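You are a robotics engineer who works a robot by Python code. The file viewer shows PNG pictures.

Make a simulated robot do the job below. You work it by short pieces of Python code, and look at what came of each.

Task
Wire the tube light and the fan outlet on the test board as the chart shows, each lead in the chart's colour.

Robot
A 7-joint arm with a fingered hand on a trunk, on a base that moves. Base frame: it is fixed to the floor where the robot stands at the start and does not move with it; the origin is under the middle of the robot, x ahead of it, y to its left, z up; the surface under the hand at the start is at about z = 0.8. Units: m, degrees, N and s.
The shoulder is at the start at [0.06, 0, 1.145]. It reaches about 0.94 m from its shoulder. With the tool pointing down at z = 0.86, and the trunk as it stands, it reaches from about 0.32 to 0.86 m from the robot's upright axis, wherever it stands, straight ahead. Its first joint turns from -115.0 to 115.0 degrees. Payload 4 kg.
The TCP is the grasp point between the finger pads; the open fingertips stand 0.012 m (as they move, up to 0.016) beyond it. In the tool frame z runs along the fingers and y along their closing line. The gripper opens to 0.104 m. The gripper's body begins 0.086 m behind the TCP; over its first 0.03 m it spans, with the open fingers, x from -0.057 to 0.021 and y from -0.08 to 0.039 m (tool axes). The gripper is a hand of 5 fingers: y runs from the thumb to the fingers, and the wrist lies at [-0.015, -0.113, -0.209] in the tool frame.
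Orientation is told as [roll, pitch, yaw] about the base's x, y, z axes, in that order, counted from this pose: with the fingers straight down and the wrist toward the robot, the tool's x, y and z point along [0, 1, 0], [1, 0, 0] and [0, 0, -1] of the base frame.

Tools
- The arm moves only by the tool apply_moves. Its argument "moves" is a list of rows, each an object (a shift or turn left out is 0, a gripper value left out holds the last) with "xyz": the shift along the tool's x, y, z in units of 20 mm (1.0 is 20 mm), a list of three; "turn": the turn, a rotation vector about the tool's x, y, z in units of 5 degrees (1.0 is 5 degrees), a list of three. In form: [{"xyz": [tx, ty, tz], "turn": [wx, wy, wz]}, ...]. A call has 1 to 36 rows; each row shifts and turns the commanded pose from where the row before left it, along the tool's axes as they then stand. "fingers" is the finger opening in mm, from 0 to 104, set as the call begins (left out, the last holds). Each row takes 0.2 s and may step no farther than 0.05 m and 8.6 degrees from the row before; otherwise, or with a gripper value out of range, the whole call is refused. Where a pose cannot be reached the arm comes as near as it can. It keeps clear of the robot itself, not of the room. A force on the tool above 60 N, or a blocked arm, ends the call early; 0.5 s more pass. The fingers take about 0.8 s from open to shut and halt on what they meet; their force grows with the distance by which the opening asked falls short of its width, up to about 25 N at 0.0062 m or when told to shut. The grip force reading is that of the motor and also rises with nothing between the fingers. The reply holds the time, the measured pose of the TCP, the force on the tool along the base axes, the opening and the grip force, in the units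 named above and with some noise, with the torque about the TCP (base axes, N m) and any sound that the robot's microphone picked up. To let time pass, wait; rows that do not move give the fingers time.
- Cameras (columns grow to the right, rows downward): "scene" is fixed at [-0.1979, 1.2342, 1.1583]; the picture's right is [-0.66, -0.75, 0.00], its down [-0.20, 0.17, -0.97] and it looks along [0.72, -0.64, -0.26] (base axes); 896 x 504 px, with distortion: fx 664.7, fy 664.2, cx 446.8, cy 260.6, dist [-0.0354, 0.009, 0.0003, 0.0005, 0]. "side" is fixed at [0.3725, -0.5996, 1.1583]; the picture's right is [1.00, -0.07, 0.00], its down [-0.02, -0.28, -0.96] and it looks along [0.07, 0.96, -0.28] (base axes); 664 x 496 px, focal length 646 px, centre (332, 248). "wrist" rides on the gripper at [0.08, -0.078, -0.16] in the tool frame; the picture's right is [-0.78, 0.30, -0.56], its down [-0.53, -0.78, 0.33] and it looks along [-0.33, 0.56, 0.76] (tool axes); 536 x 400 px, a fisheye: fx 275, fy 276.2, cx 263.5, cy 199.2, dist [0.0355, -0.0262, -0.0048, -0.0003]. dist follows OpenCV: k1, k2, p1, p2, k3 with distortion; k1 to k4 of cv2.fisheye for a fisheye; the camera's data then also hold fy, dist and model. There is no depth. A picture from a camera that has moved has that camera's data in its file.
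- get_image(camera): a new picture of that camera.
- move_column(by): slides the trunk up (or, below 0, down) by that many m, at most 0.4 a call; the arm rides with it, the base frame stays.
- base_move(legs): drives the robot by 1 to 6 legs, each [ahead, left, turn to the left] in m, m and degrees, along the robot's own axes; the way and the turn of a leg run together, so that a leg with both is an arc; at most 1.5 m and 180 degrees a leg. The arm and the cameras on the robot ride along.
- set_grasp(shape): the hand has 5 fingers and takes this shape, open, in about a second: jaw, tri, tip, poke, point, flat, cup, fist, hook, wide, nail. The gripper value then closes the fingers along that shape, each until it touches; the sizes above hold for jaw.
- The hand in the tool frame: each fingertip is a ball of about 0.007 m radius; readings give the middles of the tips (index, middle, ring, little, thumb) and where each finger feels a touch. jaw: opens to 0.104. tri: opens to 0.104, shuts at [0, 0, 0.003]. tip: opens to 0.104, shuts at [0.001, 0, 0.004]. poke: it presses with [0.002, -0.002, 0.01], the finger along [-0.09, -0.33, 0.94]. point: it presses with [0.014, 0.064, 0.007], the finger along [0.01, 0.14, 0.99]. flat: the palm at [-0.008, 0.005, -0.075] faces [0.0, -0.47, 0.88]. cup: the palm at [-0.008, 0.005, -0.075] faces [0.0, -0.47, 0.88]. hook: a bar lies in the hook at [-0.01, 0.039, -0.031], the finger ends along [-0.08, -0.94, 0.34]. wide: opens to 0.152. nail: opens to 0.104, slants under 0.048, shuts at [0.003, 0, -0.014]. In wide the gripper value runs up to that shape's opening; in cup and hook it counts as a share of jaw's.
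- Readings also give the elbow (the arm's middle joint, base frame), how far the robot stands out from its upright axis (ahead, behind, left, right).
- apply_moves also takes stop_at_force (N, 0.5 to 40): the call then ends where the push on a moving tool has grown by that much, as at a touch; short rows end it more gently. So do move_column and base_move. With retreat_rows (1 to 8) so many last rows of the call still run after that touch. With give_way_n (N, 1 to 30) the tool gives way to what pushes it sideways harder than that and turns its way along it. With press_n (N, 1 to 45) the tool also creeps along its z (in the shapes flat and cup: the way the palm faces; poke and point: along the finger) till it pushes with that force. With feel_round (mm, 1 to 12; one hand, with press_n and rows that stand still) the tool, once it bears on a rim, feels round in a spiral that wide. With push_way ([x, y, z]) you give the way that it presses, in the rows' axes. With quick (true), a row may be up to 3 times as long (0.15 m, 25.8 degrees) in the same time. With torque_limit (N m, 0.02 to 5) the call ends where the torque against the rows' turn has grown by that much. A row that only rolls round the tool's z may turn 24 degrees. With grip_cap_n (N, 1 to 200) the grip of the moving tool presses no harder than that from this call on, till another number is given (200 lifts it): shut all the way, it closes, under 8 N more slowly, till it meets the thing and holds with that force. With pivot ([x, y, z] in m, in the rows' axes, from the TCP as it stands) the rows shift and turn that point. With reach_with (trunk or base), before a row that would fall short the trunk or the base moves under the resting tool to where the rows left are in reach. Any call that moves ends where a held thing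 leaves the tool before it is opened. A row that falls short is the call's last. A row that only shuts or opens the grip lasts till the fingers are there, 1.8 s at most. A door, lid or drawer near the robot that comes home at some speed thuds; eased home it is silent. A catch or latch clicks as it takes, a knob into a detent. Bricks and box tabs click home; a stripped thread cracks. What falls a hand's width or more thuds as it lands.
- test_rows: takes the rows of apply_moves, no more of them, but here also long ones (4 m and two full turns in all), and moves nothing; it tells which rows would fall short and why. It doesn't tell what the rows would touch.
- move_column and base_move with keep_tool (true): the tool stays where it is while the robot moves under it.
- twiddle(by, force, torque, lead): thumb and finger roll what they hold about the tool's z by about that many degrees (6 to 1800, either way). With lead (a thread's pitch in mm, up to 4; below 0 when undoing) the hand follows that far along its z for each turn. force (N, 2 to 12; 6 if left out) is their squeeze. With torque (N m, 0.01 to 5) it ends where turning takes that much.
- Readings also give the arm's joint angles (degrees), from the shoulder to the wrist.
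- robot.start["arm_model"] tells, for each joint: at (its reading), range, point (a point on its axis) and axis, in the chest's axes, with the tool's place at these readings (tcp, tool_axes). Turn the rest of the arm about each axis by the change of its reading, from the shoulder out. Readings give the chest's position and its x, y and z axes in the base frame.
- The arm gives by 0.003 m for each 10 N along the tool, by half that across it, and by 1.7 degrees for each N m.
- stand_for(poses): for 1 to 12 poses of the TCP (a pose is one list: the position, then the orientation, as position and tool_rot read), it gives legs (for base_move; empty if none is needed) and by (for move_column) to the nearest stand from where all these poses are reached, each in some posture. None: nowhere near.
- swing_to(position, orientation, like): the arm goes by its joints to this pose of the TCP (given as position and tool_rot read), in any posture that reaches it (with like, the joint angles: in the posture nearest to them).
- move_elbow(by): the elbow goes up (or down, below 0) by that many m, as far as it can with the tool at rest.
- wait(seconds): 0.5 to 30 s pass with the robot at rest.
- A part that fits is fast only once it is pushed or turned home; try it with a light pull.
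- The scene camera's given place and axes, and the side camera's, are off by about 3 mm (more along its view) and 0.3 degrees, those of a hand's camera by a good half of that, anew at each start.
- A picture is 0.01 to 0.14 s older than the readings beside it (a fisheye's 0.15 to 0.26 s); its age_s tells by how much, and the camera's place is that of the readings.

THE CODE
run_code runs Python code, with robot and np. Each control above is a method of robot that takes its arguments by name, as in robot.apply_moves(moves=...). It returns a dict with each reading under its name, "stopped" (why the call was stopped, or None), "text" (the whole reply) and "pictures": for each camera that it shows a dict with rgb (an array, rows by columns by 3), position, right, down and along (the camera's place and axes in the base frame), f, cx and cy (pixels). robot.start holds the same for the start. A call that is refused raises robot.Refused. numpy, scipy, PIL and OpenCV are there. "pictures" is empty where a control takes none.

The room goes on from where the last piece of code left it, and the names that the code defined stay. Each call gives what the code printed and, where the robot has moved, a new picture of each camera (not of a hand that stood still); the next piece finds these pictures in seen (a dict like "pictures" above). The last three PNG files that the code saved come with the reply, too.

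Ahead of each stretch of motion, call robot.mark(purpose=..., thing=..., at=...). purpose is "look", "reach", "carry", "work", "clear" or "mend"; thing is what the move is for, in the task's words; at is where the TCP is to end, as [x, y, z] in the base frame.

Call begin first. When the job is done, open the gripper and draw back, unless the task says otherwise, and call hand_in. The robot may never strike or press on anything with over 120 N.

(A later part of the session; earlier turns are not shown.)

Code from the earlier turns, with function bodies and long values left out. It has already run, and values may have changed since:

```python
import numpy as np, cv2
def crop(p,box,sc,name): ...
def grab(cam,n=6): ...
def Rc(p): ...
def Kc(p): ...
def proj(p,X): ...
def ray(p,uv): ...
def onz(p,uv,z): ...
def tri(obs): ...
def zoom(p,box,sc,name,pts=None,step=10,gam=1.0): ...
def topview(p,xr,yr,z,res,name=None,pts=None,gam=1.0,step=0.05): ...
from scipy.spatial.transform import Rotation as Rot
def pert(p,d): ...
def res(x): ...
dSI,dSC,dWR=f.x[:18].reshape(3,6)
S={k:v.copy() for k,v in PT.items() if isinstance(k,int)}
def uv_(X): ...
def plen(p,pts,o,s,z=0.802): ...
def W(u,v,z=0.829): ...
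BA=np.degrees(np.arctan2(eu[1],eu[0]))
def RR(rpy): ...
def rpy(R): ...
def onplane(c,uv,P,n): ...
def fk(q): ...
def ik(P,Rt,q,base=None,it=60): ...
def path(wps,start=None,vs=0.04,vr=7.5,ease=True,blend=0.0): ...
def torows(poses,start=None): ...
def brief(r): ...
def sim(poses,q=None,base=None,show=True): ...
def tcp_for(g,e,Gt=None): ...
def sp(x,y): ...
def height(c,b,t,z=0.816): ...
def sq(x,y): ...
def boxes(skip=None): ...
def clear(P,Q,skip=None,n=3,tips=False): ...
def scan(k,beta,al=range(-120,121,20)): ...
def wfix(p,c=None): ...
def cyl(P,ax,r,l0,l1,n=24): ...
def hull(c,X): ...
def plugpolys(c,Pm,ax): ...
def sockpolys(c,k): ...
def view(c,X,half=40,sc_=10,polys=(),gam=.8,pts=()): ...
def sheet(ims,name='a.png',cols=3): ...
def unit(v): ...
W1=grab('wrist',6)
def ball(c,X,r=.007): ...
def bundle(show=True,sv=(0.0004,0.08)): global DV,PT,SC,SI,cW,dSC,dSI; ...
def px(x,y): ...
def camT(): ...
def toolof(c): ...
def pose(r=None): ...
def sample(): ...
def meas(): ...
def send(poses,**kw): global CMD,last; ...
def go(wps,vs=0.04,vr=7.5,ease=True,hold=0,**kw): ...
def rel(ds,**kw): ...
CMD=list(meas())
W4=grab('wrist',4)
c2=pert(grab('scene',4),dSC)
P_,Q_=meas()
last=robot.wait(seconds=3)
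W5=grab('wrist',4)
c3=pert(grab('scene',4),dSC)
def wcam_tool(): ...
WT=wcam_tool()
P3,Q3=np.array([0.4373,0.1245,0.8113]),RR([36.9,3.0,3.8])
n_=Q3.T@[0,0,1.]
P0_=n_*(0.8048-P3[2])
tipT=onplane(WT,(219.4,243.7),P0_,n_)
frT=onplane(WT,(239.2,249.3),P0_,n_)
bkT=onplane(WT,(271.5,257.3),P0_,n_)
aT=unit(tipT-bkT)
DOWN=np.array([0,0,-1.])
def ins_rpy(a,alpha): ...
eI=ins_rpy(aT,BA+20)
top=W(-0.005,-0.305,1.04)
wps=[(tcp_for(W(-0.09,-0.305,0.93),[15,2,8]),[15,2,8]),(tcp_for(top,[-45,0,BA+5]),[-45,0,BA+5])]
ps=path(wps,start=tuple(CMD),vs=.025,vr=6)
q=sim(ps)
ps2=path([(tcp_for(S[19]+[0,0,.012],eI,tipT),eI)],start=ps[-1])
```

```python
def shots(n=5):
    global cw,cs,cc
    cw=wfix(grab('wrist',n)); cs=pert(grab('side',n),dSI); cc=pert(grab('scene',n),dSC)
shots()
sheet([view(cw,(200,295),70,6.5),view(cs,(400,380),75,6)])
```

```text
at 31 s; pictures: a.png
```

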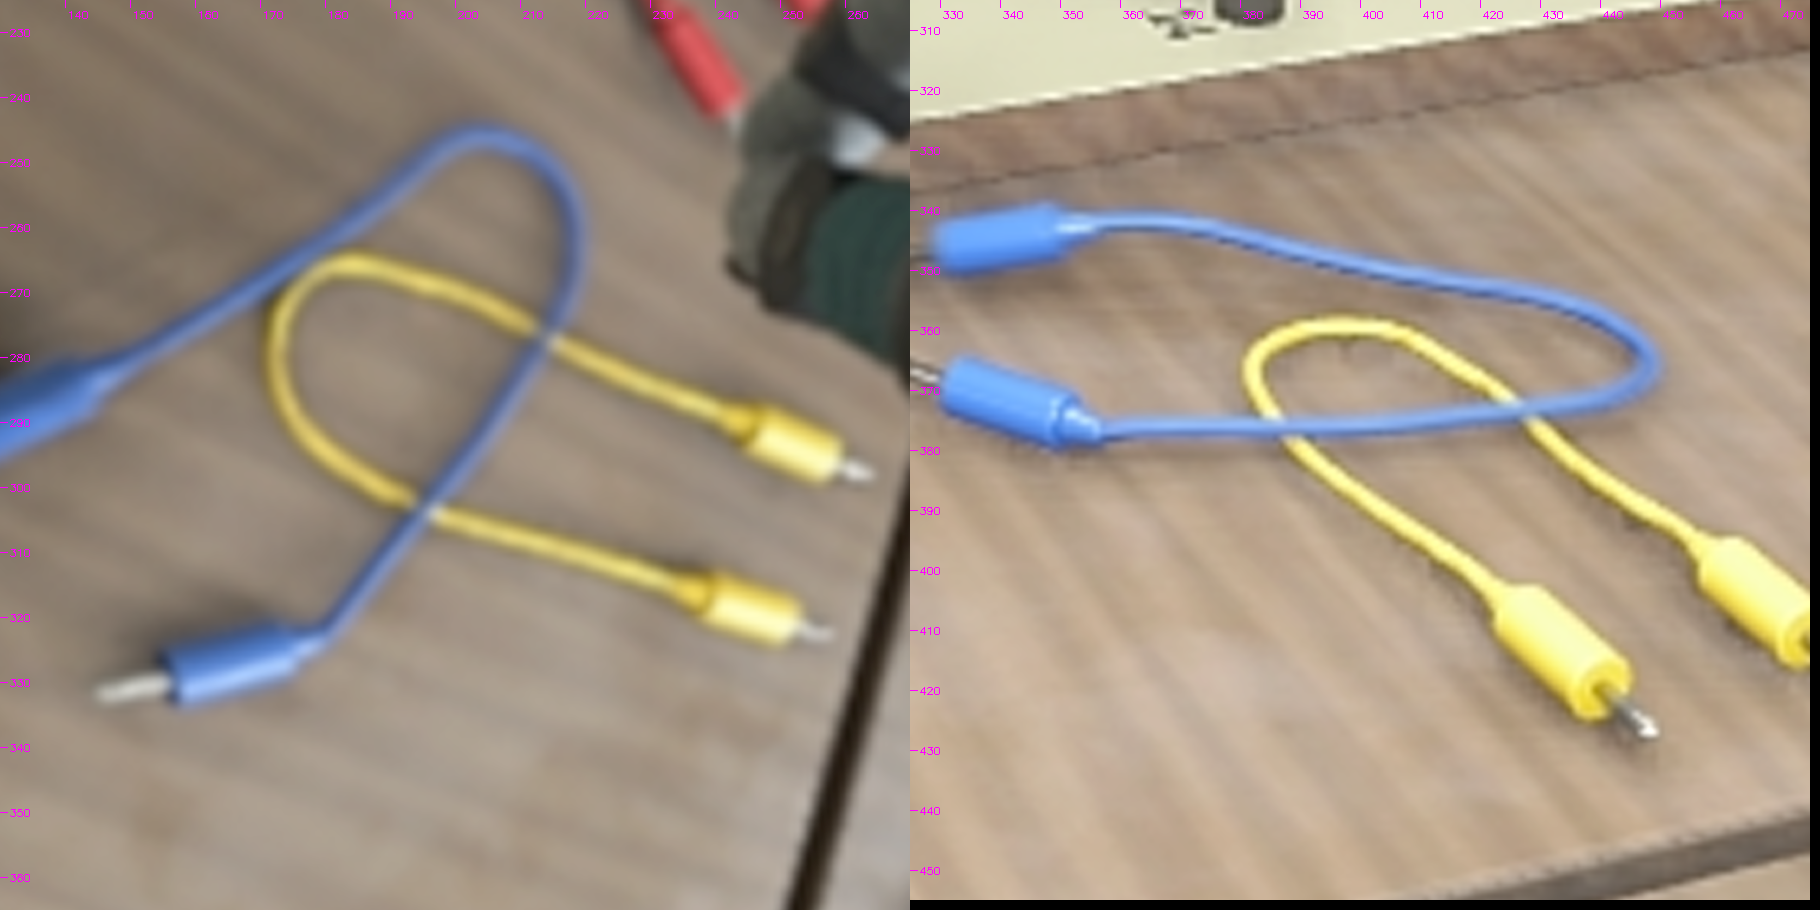

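```python
shots()
sheet([view(cw,(175,295),70,6.5),view(cs,(380,370),75,6)])
```

```text
at 34 s; pictures: a.png
```

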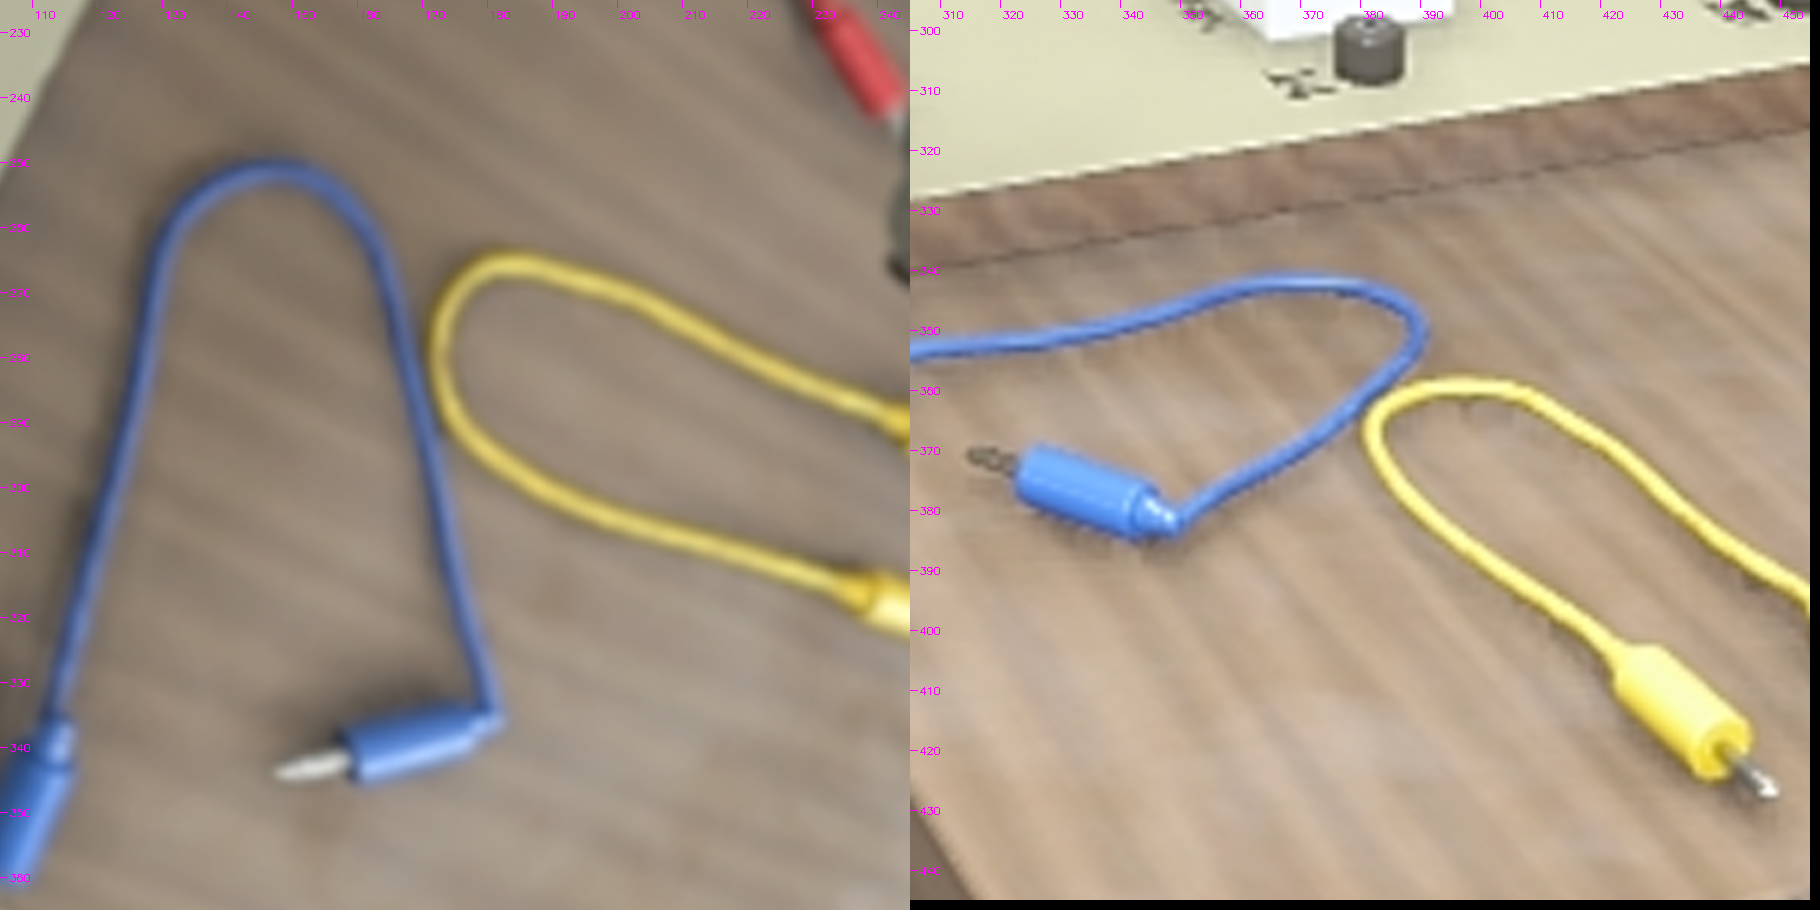

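```python
c1=robot.get_image(camera='side')['pictures']['side']; w1=robot.get_image(camera='wrist')['pictures']['wrist']; c1b=robot.get_image(camera='side')['pictures']['side']
print(np.abs(c1['rgb'][330:420,250:400].astype(int)-c1b['rgb'][330:420,250:400]).max())
sheet([view(w1,(140,315),75,6),view(c1b,(320,375),90,5)])
```

```text
5
at 34 s; pictures: a.png
```

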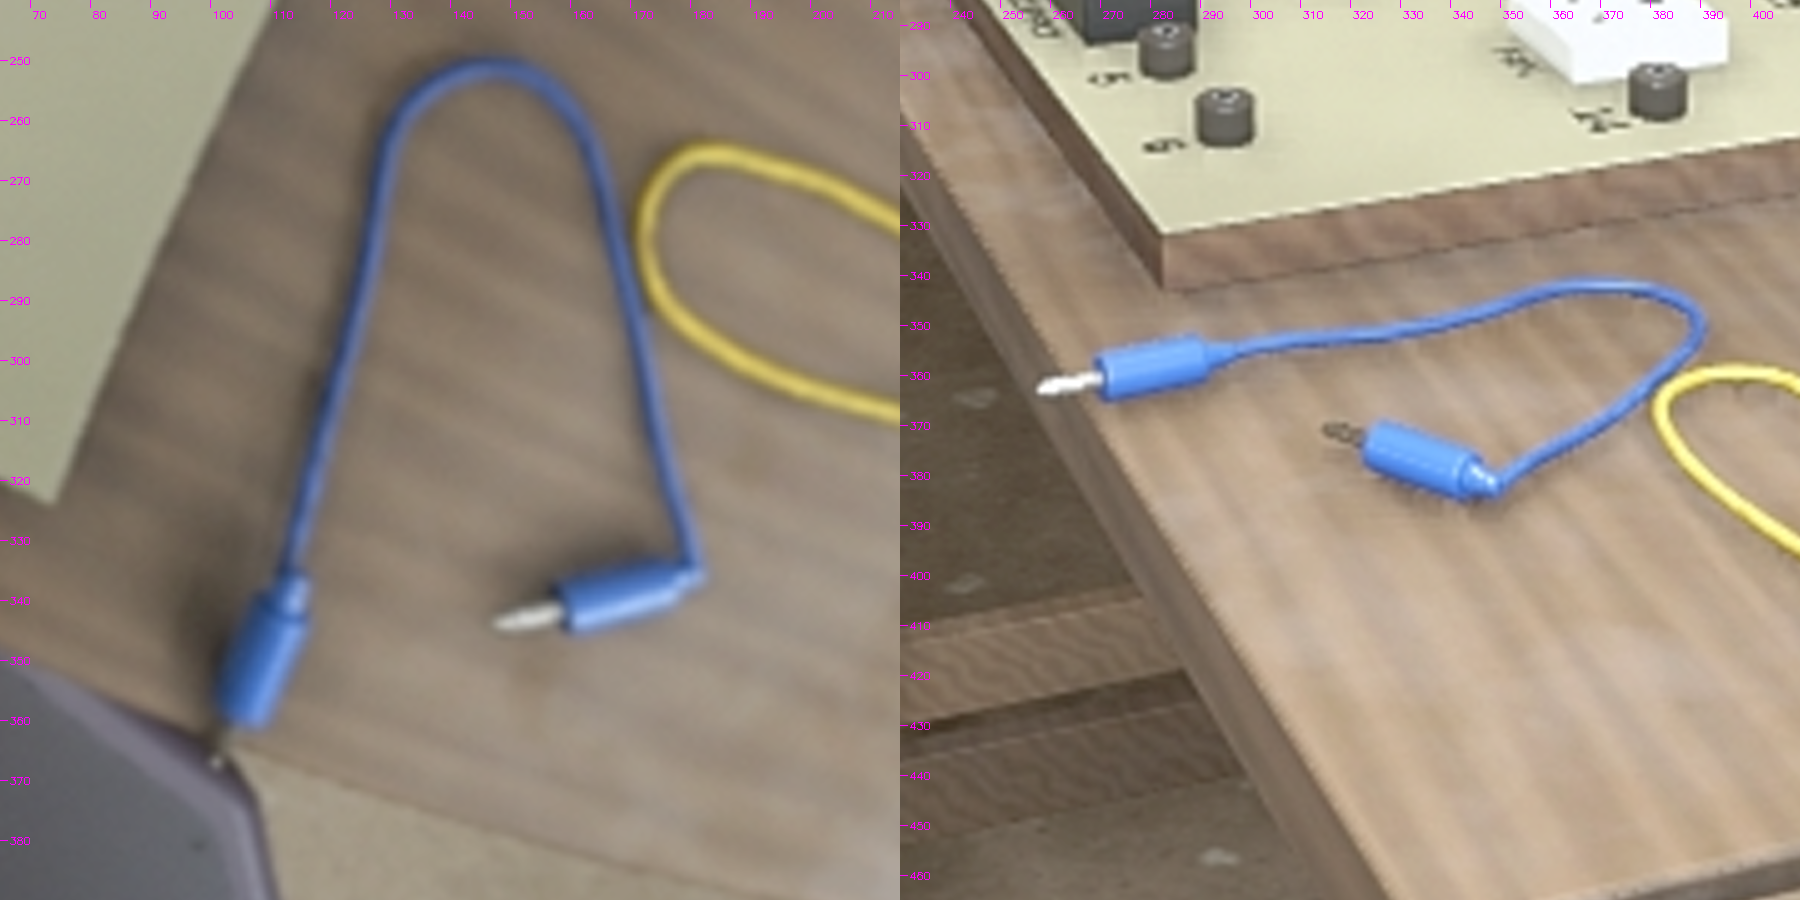

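```python
shots()
ZA=0.8055
print(tri([(cw,(147.3,344)),(cs,(315,370.8))])); print(tri([(cw,(181.5,336)),(cs,(349.6,382.4))]))
B=onz(cw,[(147.3,344),(181.5,336)],ZA); print(B); B2_=onz(cs,[(315,370.8),(349.6,382.4)],ZA); print(B2_)
B=(B+B2_)/2; dB=unit(B[0]-B[1]); psi=np.degrees(np.arctan2(dB[1],dB[0])); gB=B[0]-dB*0.028; print(psi,gB)
def pick_rpy(psi,phi=37,opt='A',roll=3):
    al=psi-90 if opt=='A' else psi+90; al=(al+180)%360-180
    return [phi if opt=='A' else -phi,roll,al]
eB=pick_rpy(psi); print(eB,clear(tcp_for(gB+[0,0,.003],eB),RR(eB)))
wps=[(tcp_for(gB+[0,0,.04],eB),eB)]; ps=path(wps,start=tuple(CMD)); sim(ps)
robot.mark(purpose='mend',thing='blue lead, first plug',at=list(tcp_for(gB+[0,0,.003],eB)))
go(wps,fingers=20)
shots(); P_,Q_=meas(); sheet([view(cw,(250,262),45,10,plugpolys(cw,gB,dB))])
```

```text
(array([0.4014, 0.0843, 0.8037]), [array([ 0.24, -0.3 ]), array([-0.43,  0.02])])
(array([0.4382, 0.0522, 0.8042]), [array([ 0.53, -0.63]), array([-0.98,  0.15])])
[[0.4008 0.0851 0.8055]
 [0.4369 0.0529 0.8055]]
[[0.4017 0.0808 0.8055]
 [0.4391 0.05   0.8055]]
139.38493199563507 [0.4225 0.0647 0.8055]
[37, 3, np.float64(49.38493199563507)] [(0.0093, 'litPIP', 'table'), (0.1019, 'idxDIP', 'board'), (0.113, 'flange', 'ring')]
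sim q [ 44.  65.  37. 103.  18.  38. -73.] err 0.0001 margin 28 elbow [ 0.29 -0.22  1.29] wrist [ 0.46 -0.11  1.01]
t 37.5 stop None pos [0.4247, 0.0637, 0.8465] rot [37.4, 3.0, 49.6] F [0.7, -0.4, 0.5] T [-0.02, -0.02, 0.01] gap 0.0193 gf 0.0 q [42.2, 64.2, 34.0, 103.0, 23.0, 39.2, -77.0]
    joints allow a turn about the tool's z of: [240.0, -150.0]
    off cmd mm [-0.4  0.6 -1.7] deg [0.29 0.22 0.24]
at 37 s; pictures: scene, wrist, side, a.png
```

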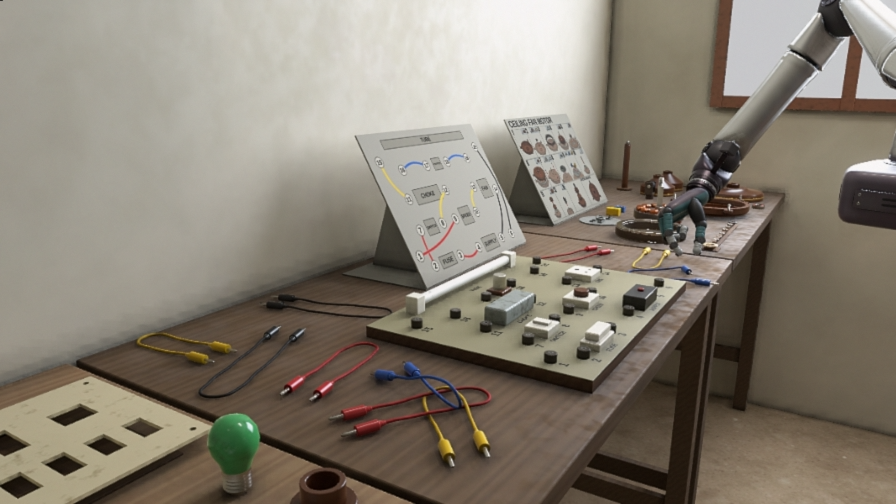

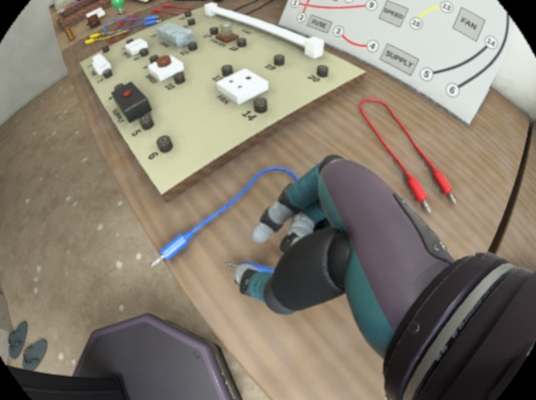

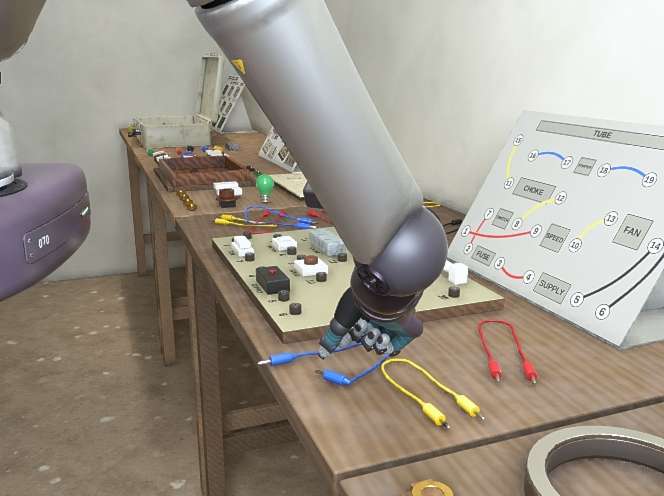

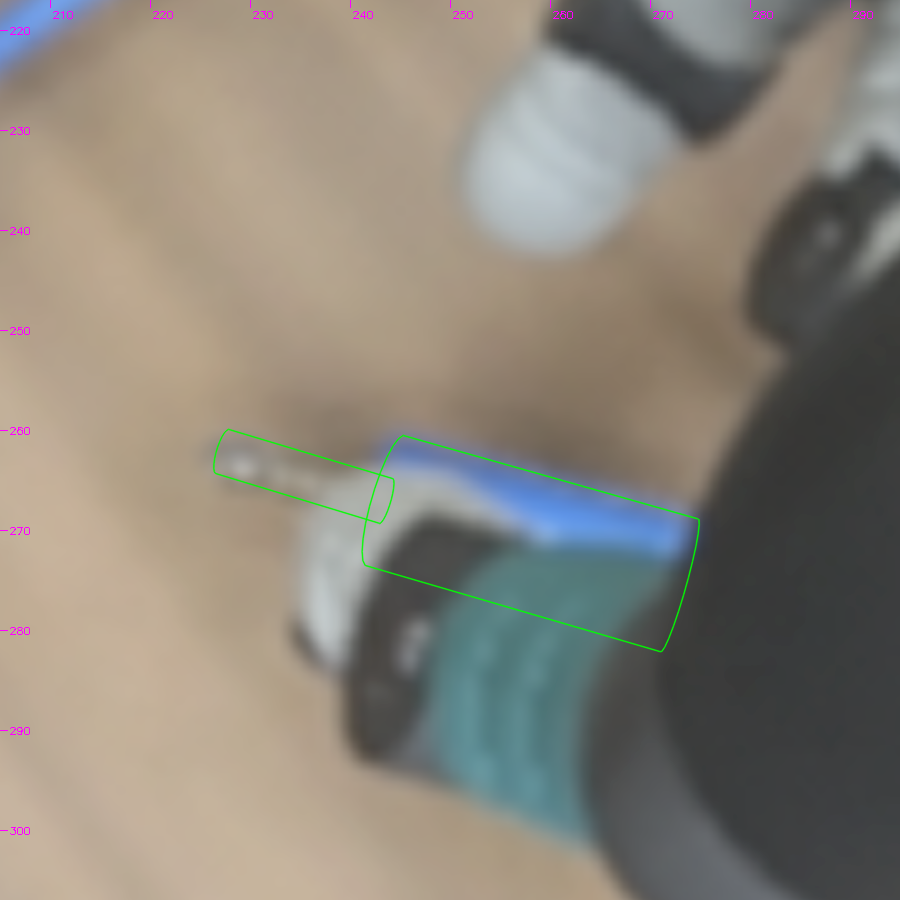

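```python
g2=gB.copy(); g2[2]=0.8075
go([(tcp_for(g2,eB),eB)],vs=0.012)
rel([[0,0,0]],fingers=0,grip_cap_n=10); print(last['fingertips'])
a1=wfix(grab('wrist',2))
rel([[0,0,.003],[0,0,.004],[0,0,.005],[0,0,0]]); print(last['fingertips'])
shots(3); P_,Q_=meas(); sheet([view(a1,(250,255),40,8),view(cw,(250,255),40,8),view(cs,P_,25,12.8)])
```

```text
t 38.8 stop None pos [0.4243, 0.065, 0.8123] rot [37.6, 2.7, 49.6] F [0.9, 0.9, 4.8] T [0.06, -0.04, 0.0] gap 0.0198 gf 0.0 q [41.6, 69.5, 32.9, 100.4, 22.0, 37.4, -78.9]
    touch: [[-0.0052, 0.0163, 0.0107], -, -, -, -]
    joints allow a turn about the tool's z of: [240.0, -150.0]
    off cmd mm [0.1 1.5 2.3] deg [0.55 0.22 0.17]
t 40.1 stop None pos [0.4251, 0.0661, 0.8116] rot [37.6, 2.7, 49.6] F [1.1, 1.1, 4.3] T [0.05, -0.02, -0.01] gap 0.0055 gf 9.9 q [41.6, 69.6, 33.0, 100.4, 22.0, 37.3, -78.9]
    mean force: [1.38, 0.86, 5.26]
    touch: [[-0.0009, 0.006, 0.0052], -, -, -, [-0.0011, -0.0056, 0.0048]]
    joints allow a turn about the tool's z of: [240.0, -150.0]
    off cmd mm [-0.5  2.1  1.5] deg [0.55 0.24 0.16]
[[0.0013, 0.009, 0.0042], [-0.0081, -0.0041, -0.0501], [-0.0249, -0.0075, -0.0571], [-0.0354, -0.0071, -0.0653], [0.0001, -0.0113, 0.0031]]
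t 41.8 stop stopped in row 4: the held thing left the tool; the commanded pose is now the measured one pos [0.4244, 0.0632, 0.8213] rot [37.4, 2.9, 49.6] F [0.9, -0.3, -0.5] T [0.0, 0.01, -0.01] gap 0.0 gf 5.9 q [41.9, 68.0, 33.2, 101.2, 22.1, 37.9, -78.3]
    joints allow a turn about the tool's z of: [240.0, -150.0]
    stopped in row 4: the held thing left the tool; the commanded pose is now the measured one
[[0.0021, 0.0041, 0.0043], [-0.0083, -0.0041, -0.0481], [-0.0253, -0.0073, -0.0557], [-0.0366, -0.009, -0.0617], [0.0, -0.0068, 0.0031]]
at 43 s; pictures: scene, wrist, side, a.png
```

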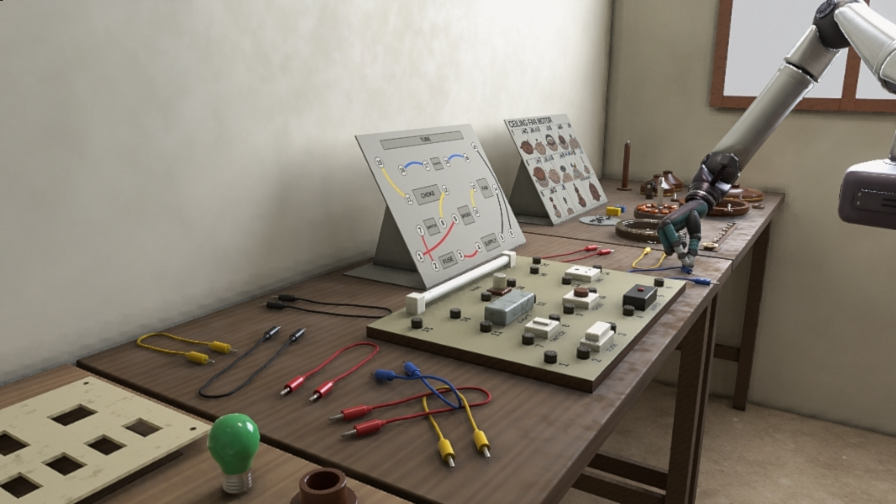

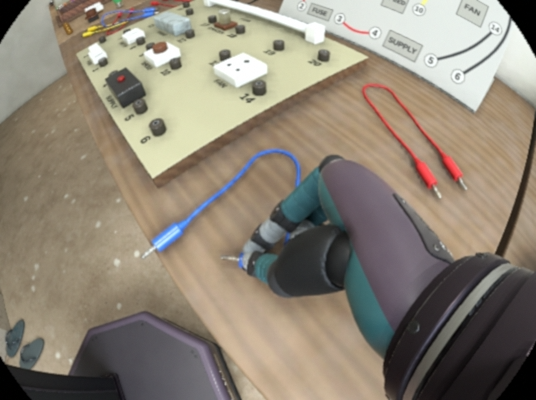

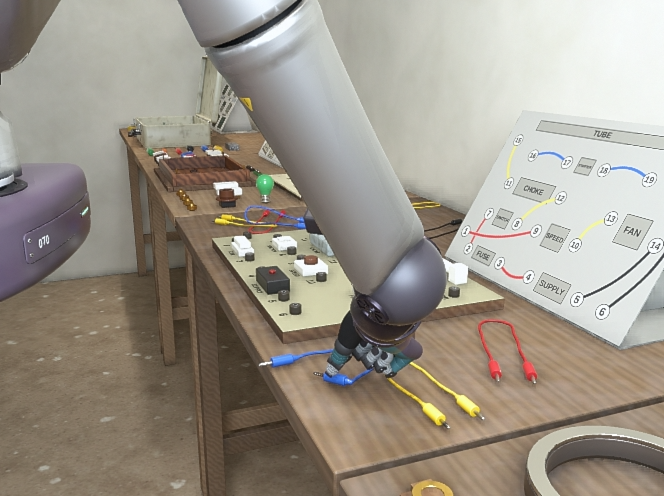

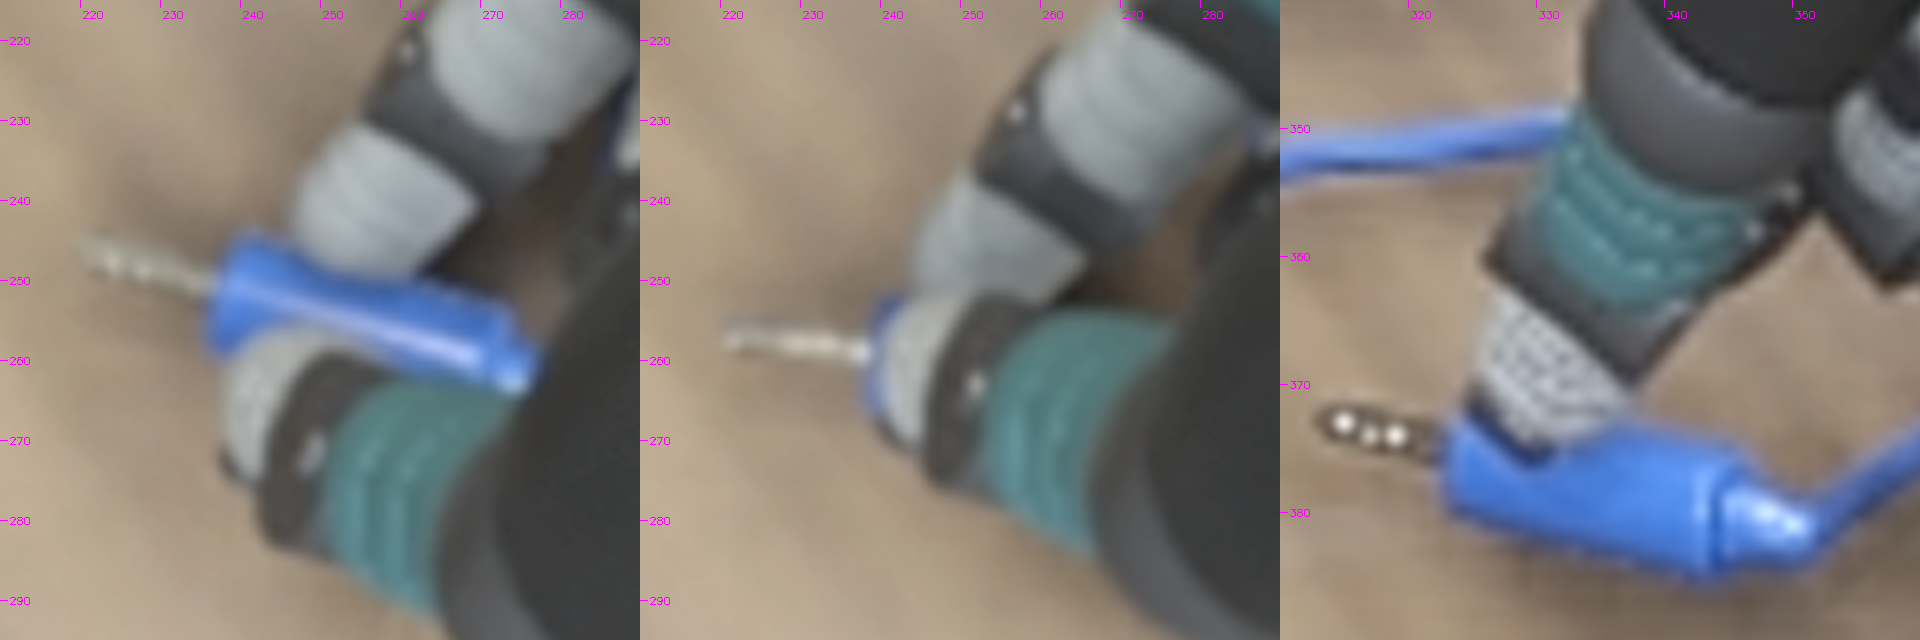

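```python
robot.mark(purpose='mend',thing='blue lead, first plug',at=[0.42,0.07,0.80])
last=robot.set_grasp(shape='nail'); CMD=list(meas())
shots(3); sheet([view(cw,(250,262),45,9),view(cs,gB,30,13.5)])
```

```text
at 45 s; pictures: scene, wrist, side, a.png
```

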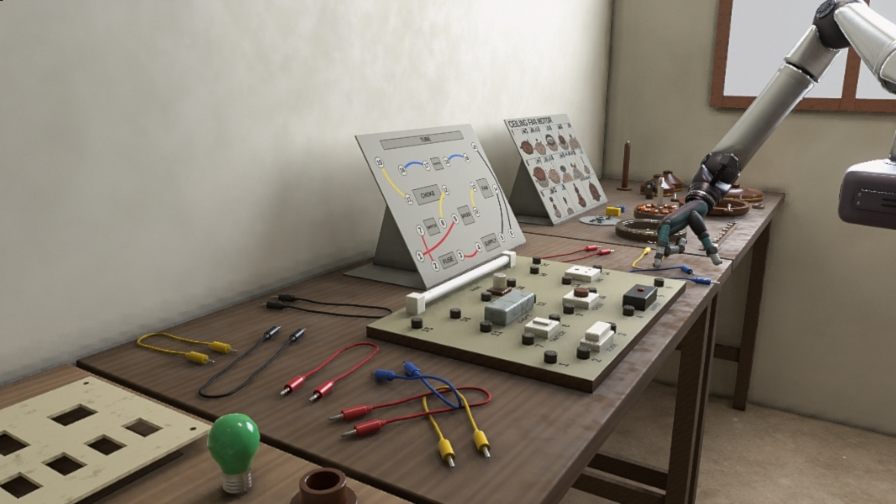

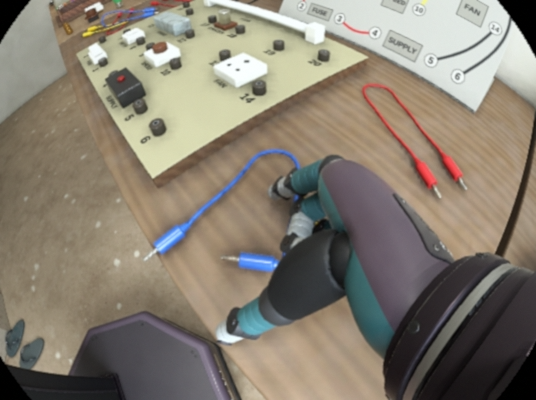

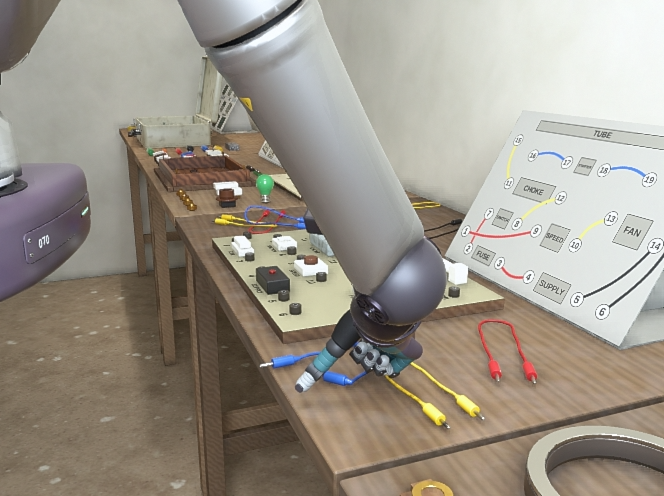

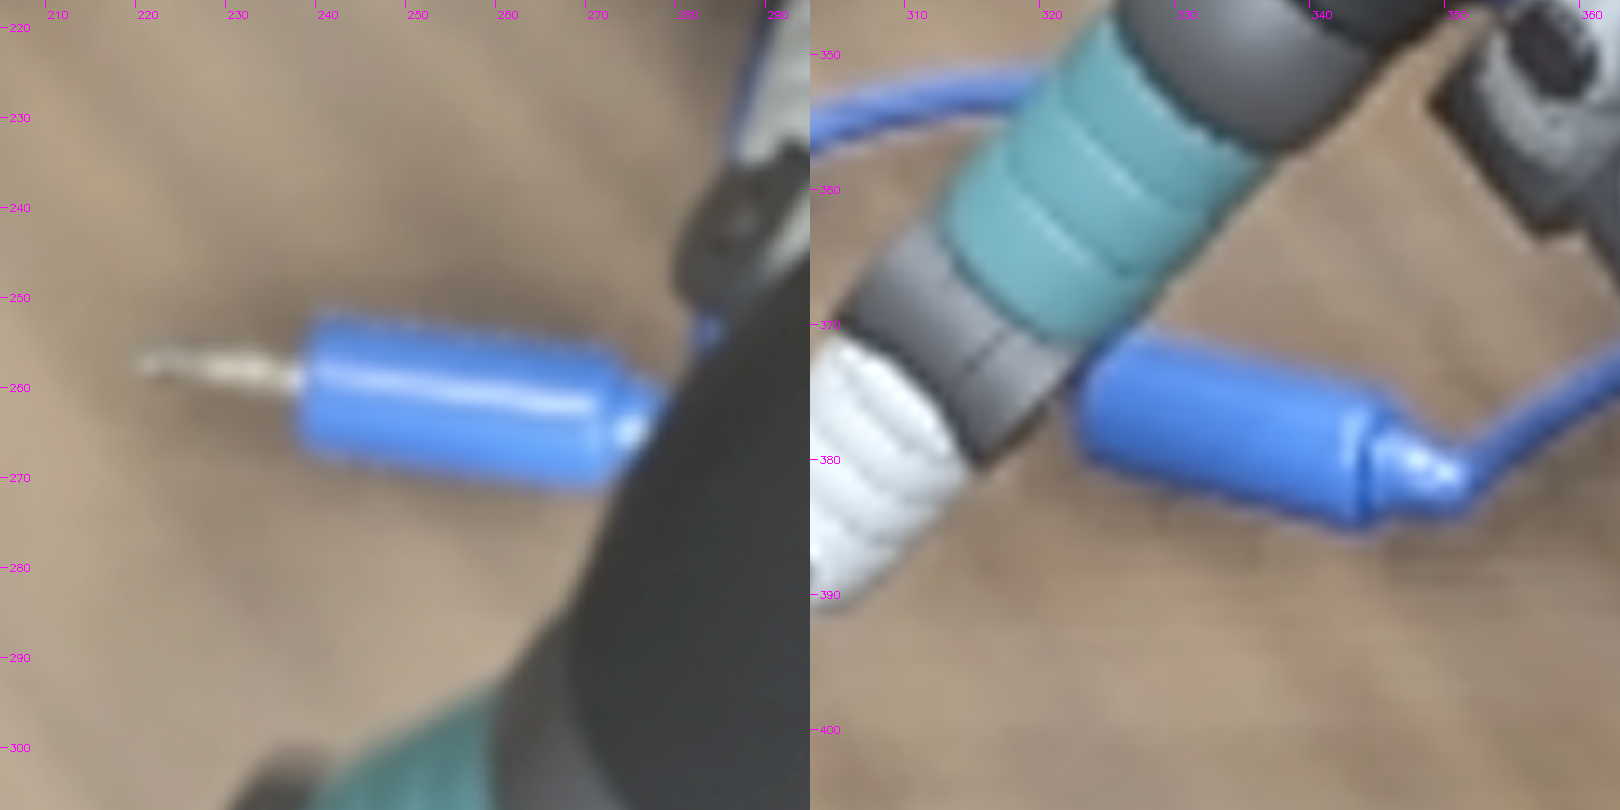

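```python
B=onz(cw,[(220.2,257.2),(238.6,259.2),(272.5,263.4)],ZA); print(B)
dB=unit(B[0]-B[2]); psi=np.degrees(np.arctan2(dB[1],dB[0]))
G=np.array([0.0025,-0.0005,-0.0142])
gB=B[1]-dB*0.016; eB=pick_rpy(psi,27,roll=0); print(psi,gB,eB)
rel([[0,0,0]],fingers=21)
g1=gB.copy(); g1[2]=0.822; g2=gB.copy(); g2[2]=0.8085
go([(tcp_for(g1,eB),eB),(tcp_for(g2,eB),eB)],vs=0.008,vr=5,hold=2); print(last['fingertips'])
shots(3); P_,Q_=meas(); print('G',P_+Q_@G); sheet([view(cw,(260,255),45,9),view(cs,gB,40,10)])
```

```text
[[0.3987 0.077  0.8055]
 [0.4113 0.0698 0.8055]
 [0.4335 0.0562 0.8055]]
149.01677409927115 [0.425  0.0616 0.8055] [27, 0, np.float64(59.016774099271146)]
t 50.8 stop None pos [0.4244, 0.0632, 0.8212] rot [37.4, 2.9, 49.6] F [0.0, -0.4, -0.3] T [0.02, -0.01, 0.02] gap 0.0215 gf 0.0 q [41.9, 68.0, 33.2, 101.2, 22.1, 37.9, -78.3]
    mean force: [0.01, -0.13, -0.04]
    joints allow a turn about the tool's z of: [240.0, -150.0]
    off cmd mm [-0.  -0.  -0.1] deg [-0.  0.  0.]
t 52.8 stop None pos [0.4208, 0.0625, 0.7962] rot [27.0, -0.1, 59.1] F [-0.3, 0.1, 0.0] T [0.01, 0.05, -0.01] gap 0.0215 gf 0.1 q [41.2, 69.9, 34.4, 102.3, 16.1, 32.1, -87.5]
    mean force: [0.58, 0.03, -0.09]
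    joints allow a turn about the tool's z of: [80.0, -150.0]
    off cmd mm [-0.3 -1.2  0.4] deg [-0.03 -0.06  0.04]
[[0.0032, 0.0188, -0.0141], [-0.0082, -0.0041, -0.047], [-0.0239, -0.0064, -0.056], [-0.0355, -0.0085, -0.0622], [0.0041, -0.0187, -0.0149]]
G [0.4247 0.0603 0.8089]
at 53 s; pictures: scene, wrist, side, a.png
```

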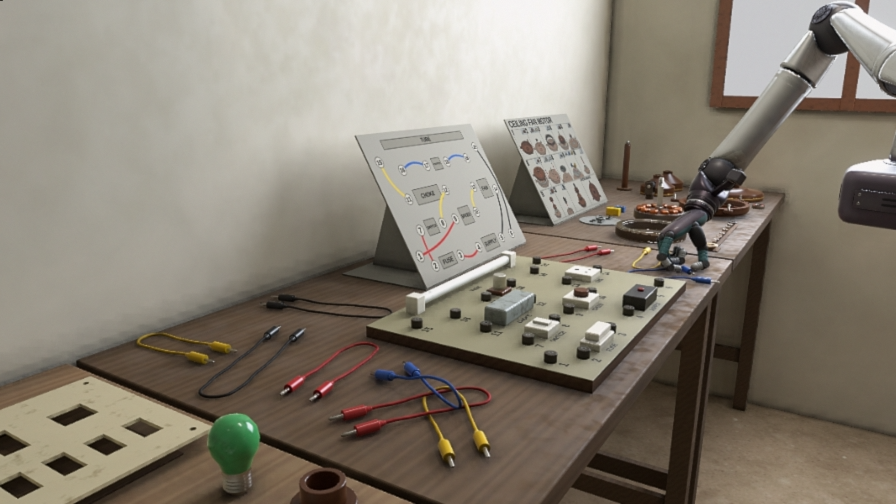

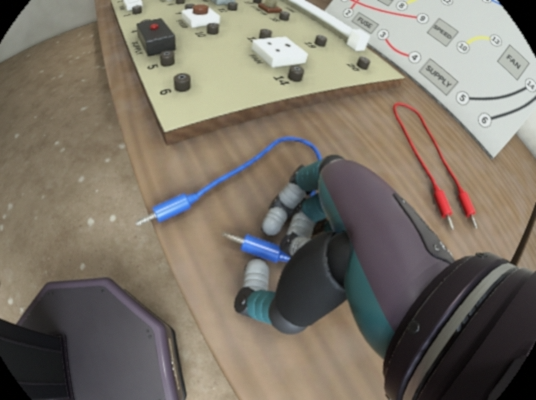

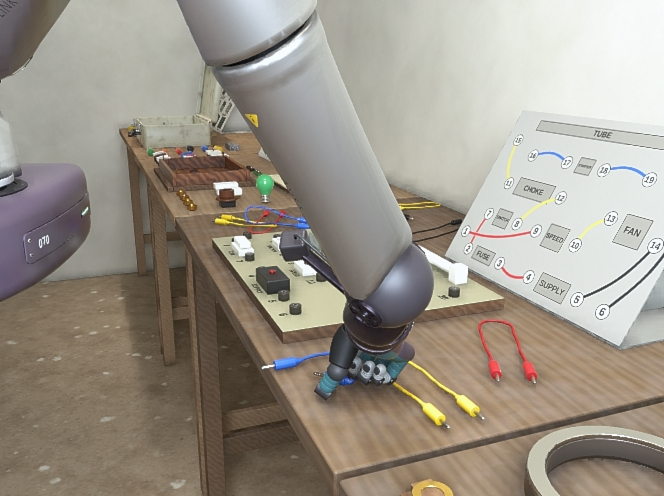

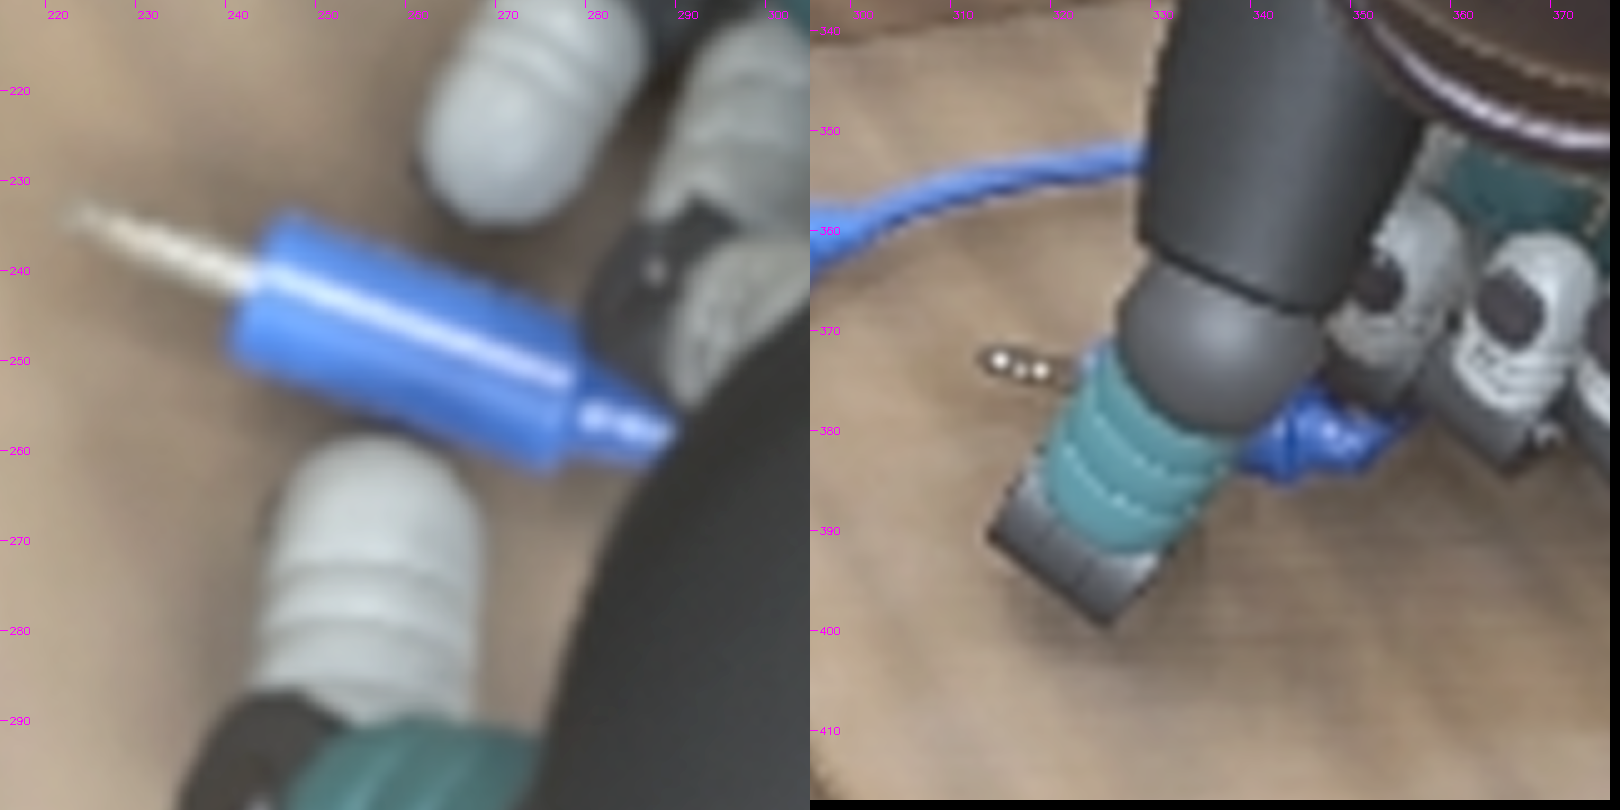

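```python
def downT(): return [float(x) for x in CMD[1].T@DOWN]
rel([[0,0,0]]*3,press_n=3,push_way=downT()); P_,Q_=meas(); print('G',P_+Q_@G)
rel([[0,0,0]]*5,press_n=3,push_way=downT(),fingers=0,grip_cap_n=5); print(last['fingertips'])
shots(3); P_,Q_=meas(); print('G',P_+Q_@G); sheet([view(cw,(260,250),45,10),view(cc,gB,25,18)])
```

```text
t 54.0 stop None pos [0.4224, 0.0633, 0.7941] rot [27.0, -0.1, 59.1] F [-0.1, -0.4, 4.4] T [0.0, -0.01, 0.0] gap 0.0209 gf 0.1 q [41.1, 70.2, 34.3, 102.1, 16.1, 32.1, -87.5]
    mean force: [-0.02, 0.05, 2.04]
    touch: [[-0.0033, 0.0213, -0.0075], -, -, -, [-0.0009, -0.0207, -0.0077]]
    joints allow a turn about the tool's z of: [80.0, -150.0]
G [0.4248 0.0607 0.8076]
t 55.6 stop None pos [0.4222, 0.0632, 0.7937] rot [26.9, 0.0, 59.1] F [0.3, 0.0, 3.7] T [0.01, 0.0, -0.03] gap 0.0083 gf 4.9 q [41.2, 70.2, 34.4, 102.2, 16.1, 32.0, -87.5]
    mean force: [0.05, -0.1, 2.94]
    touch: [[0.0009, 0.0079, -0.0115], -, -, -, [0.0019, -0.0083, -0.0141]]
    joints allow a turn about the tool's z of: [80.0, -150.0]
[[0.0043, 0.0098, -0.0143], [-0.0077, -0.0021, -0.0524], [-0.0251, -0.0064, -0.061], [-0.036, -0.007, -0.0662], [0.0034, -0.0136, -0.0161]]
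G [0.4246 0.0607 0.8072]
at 56 s; pictures: scene, wrist, side, a.png
```

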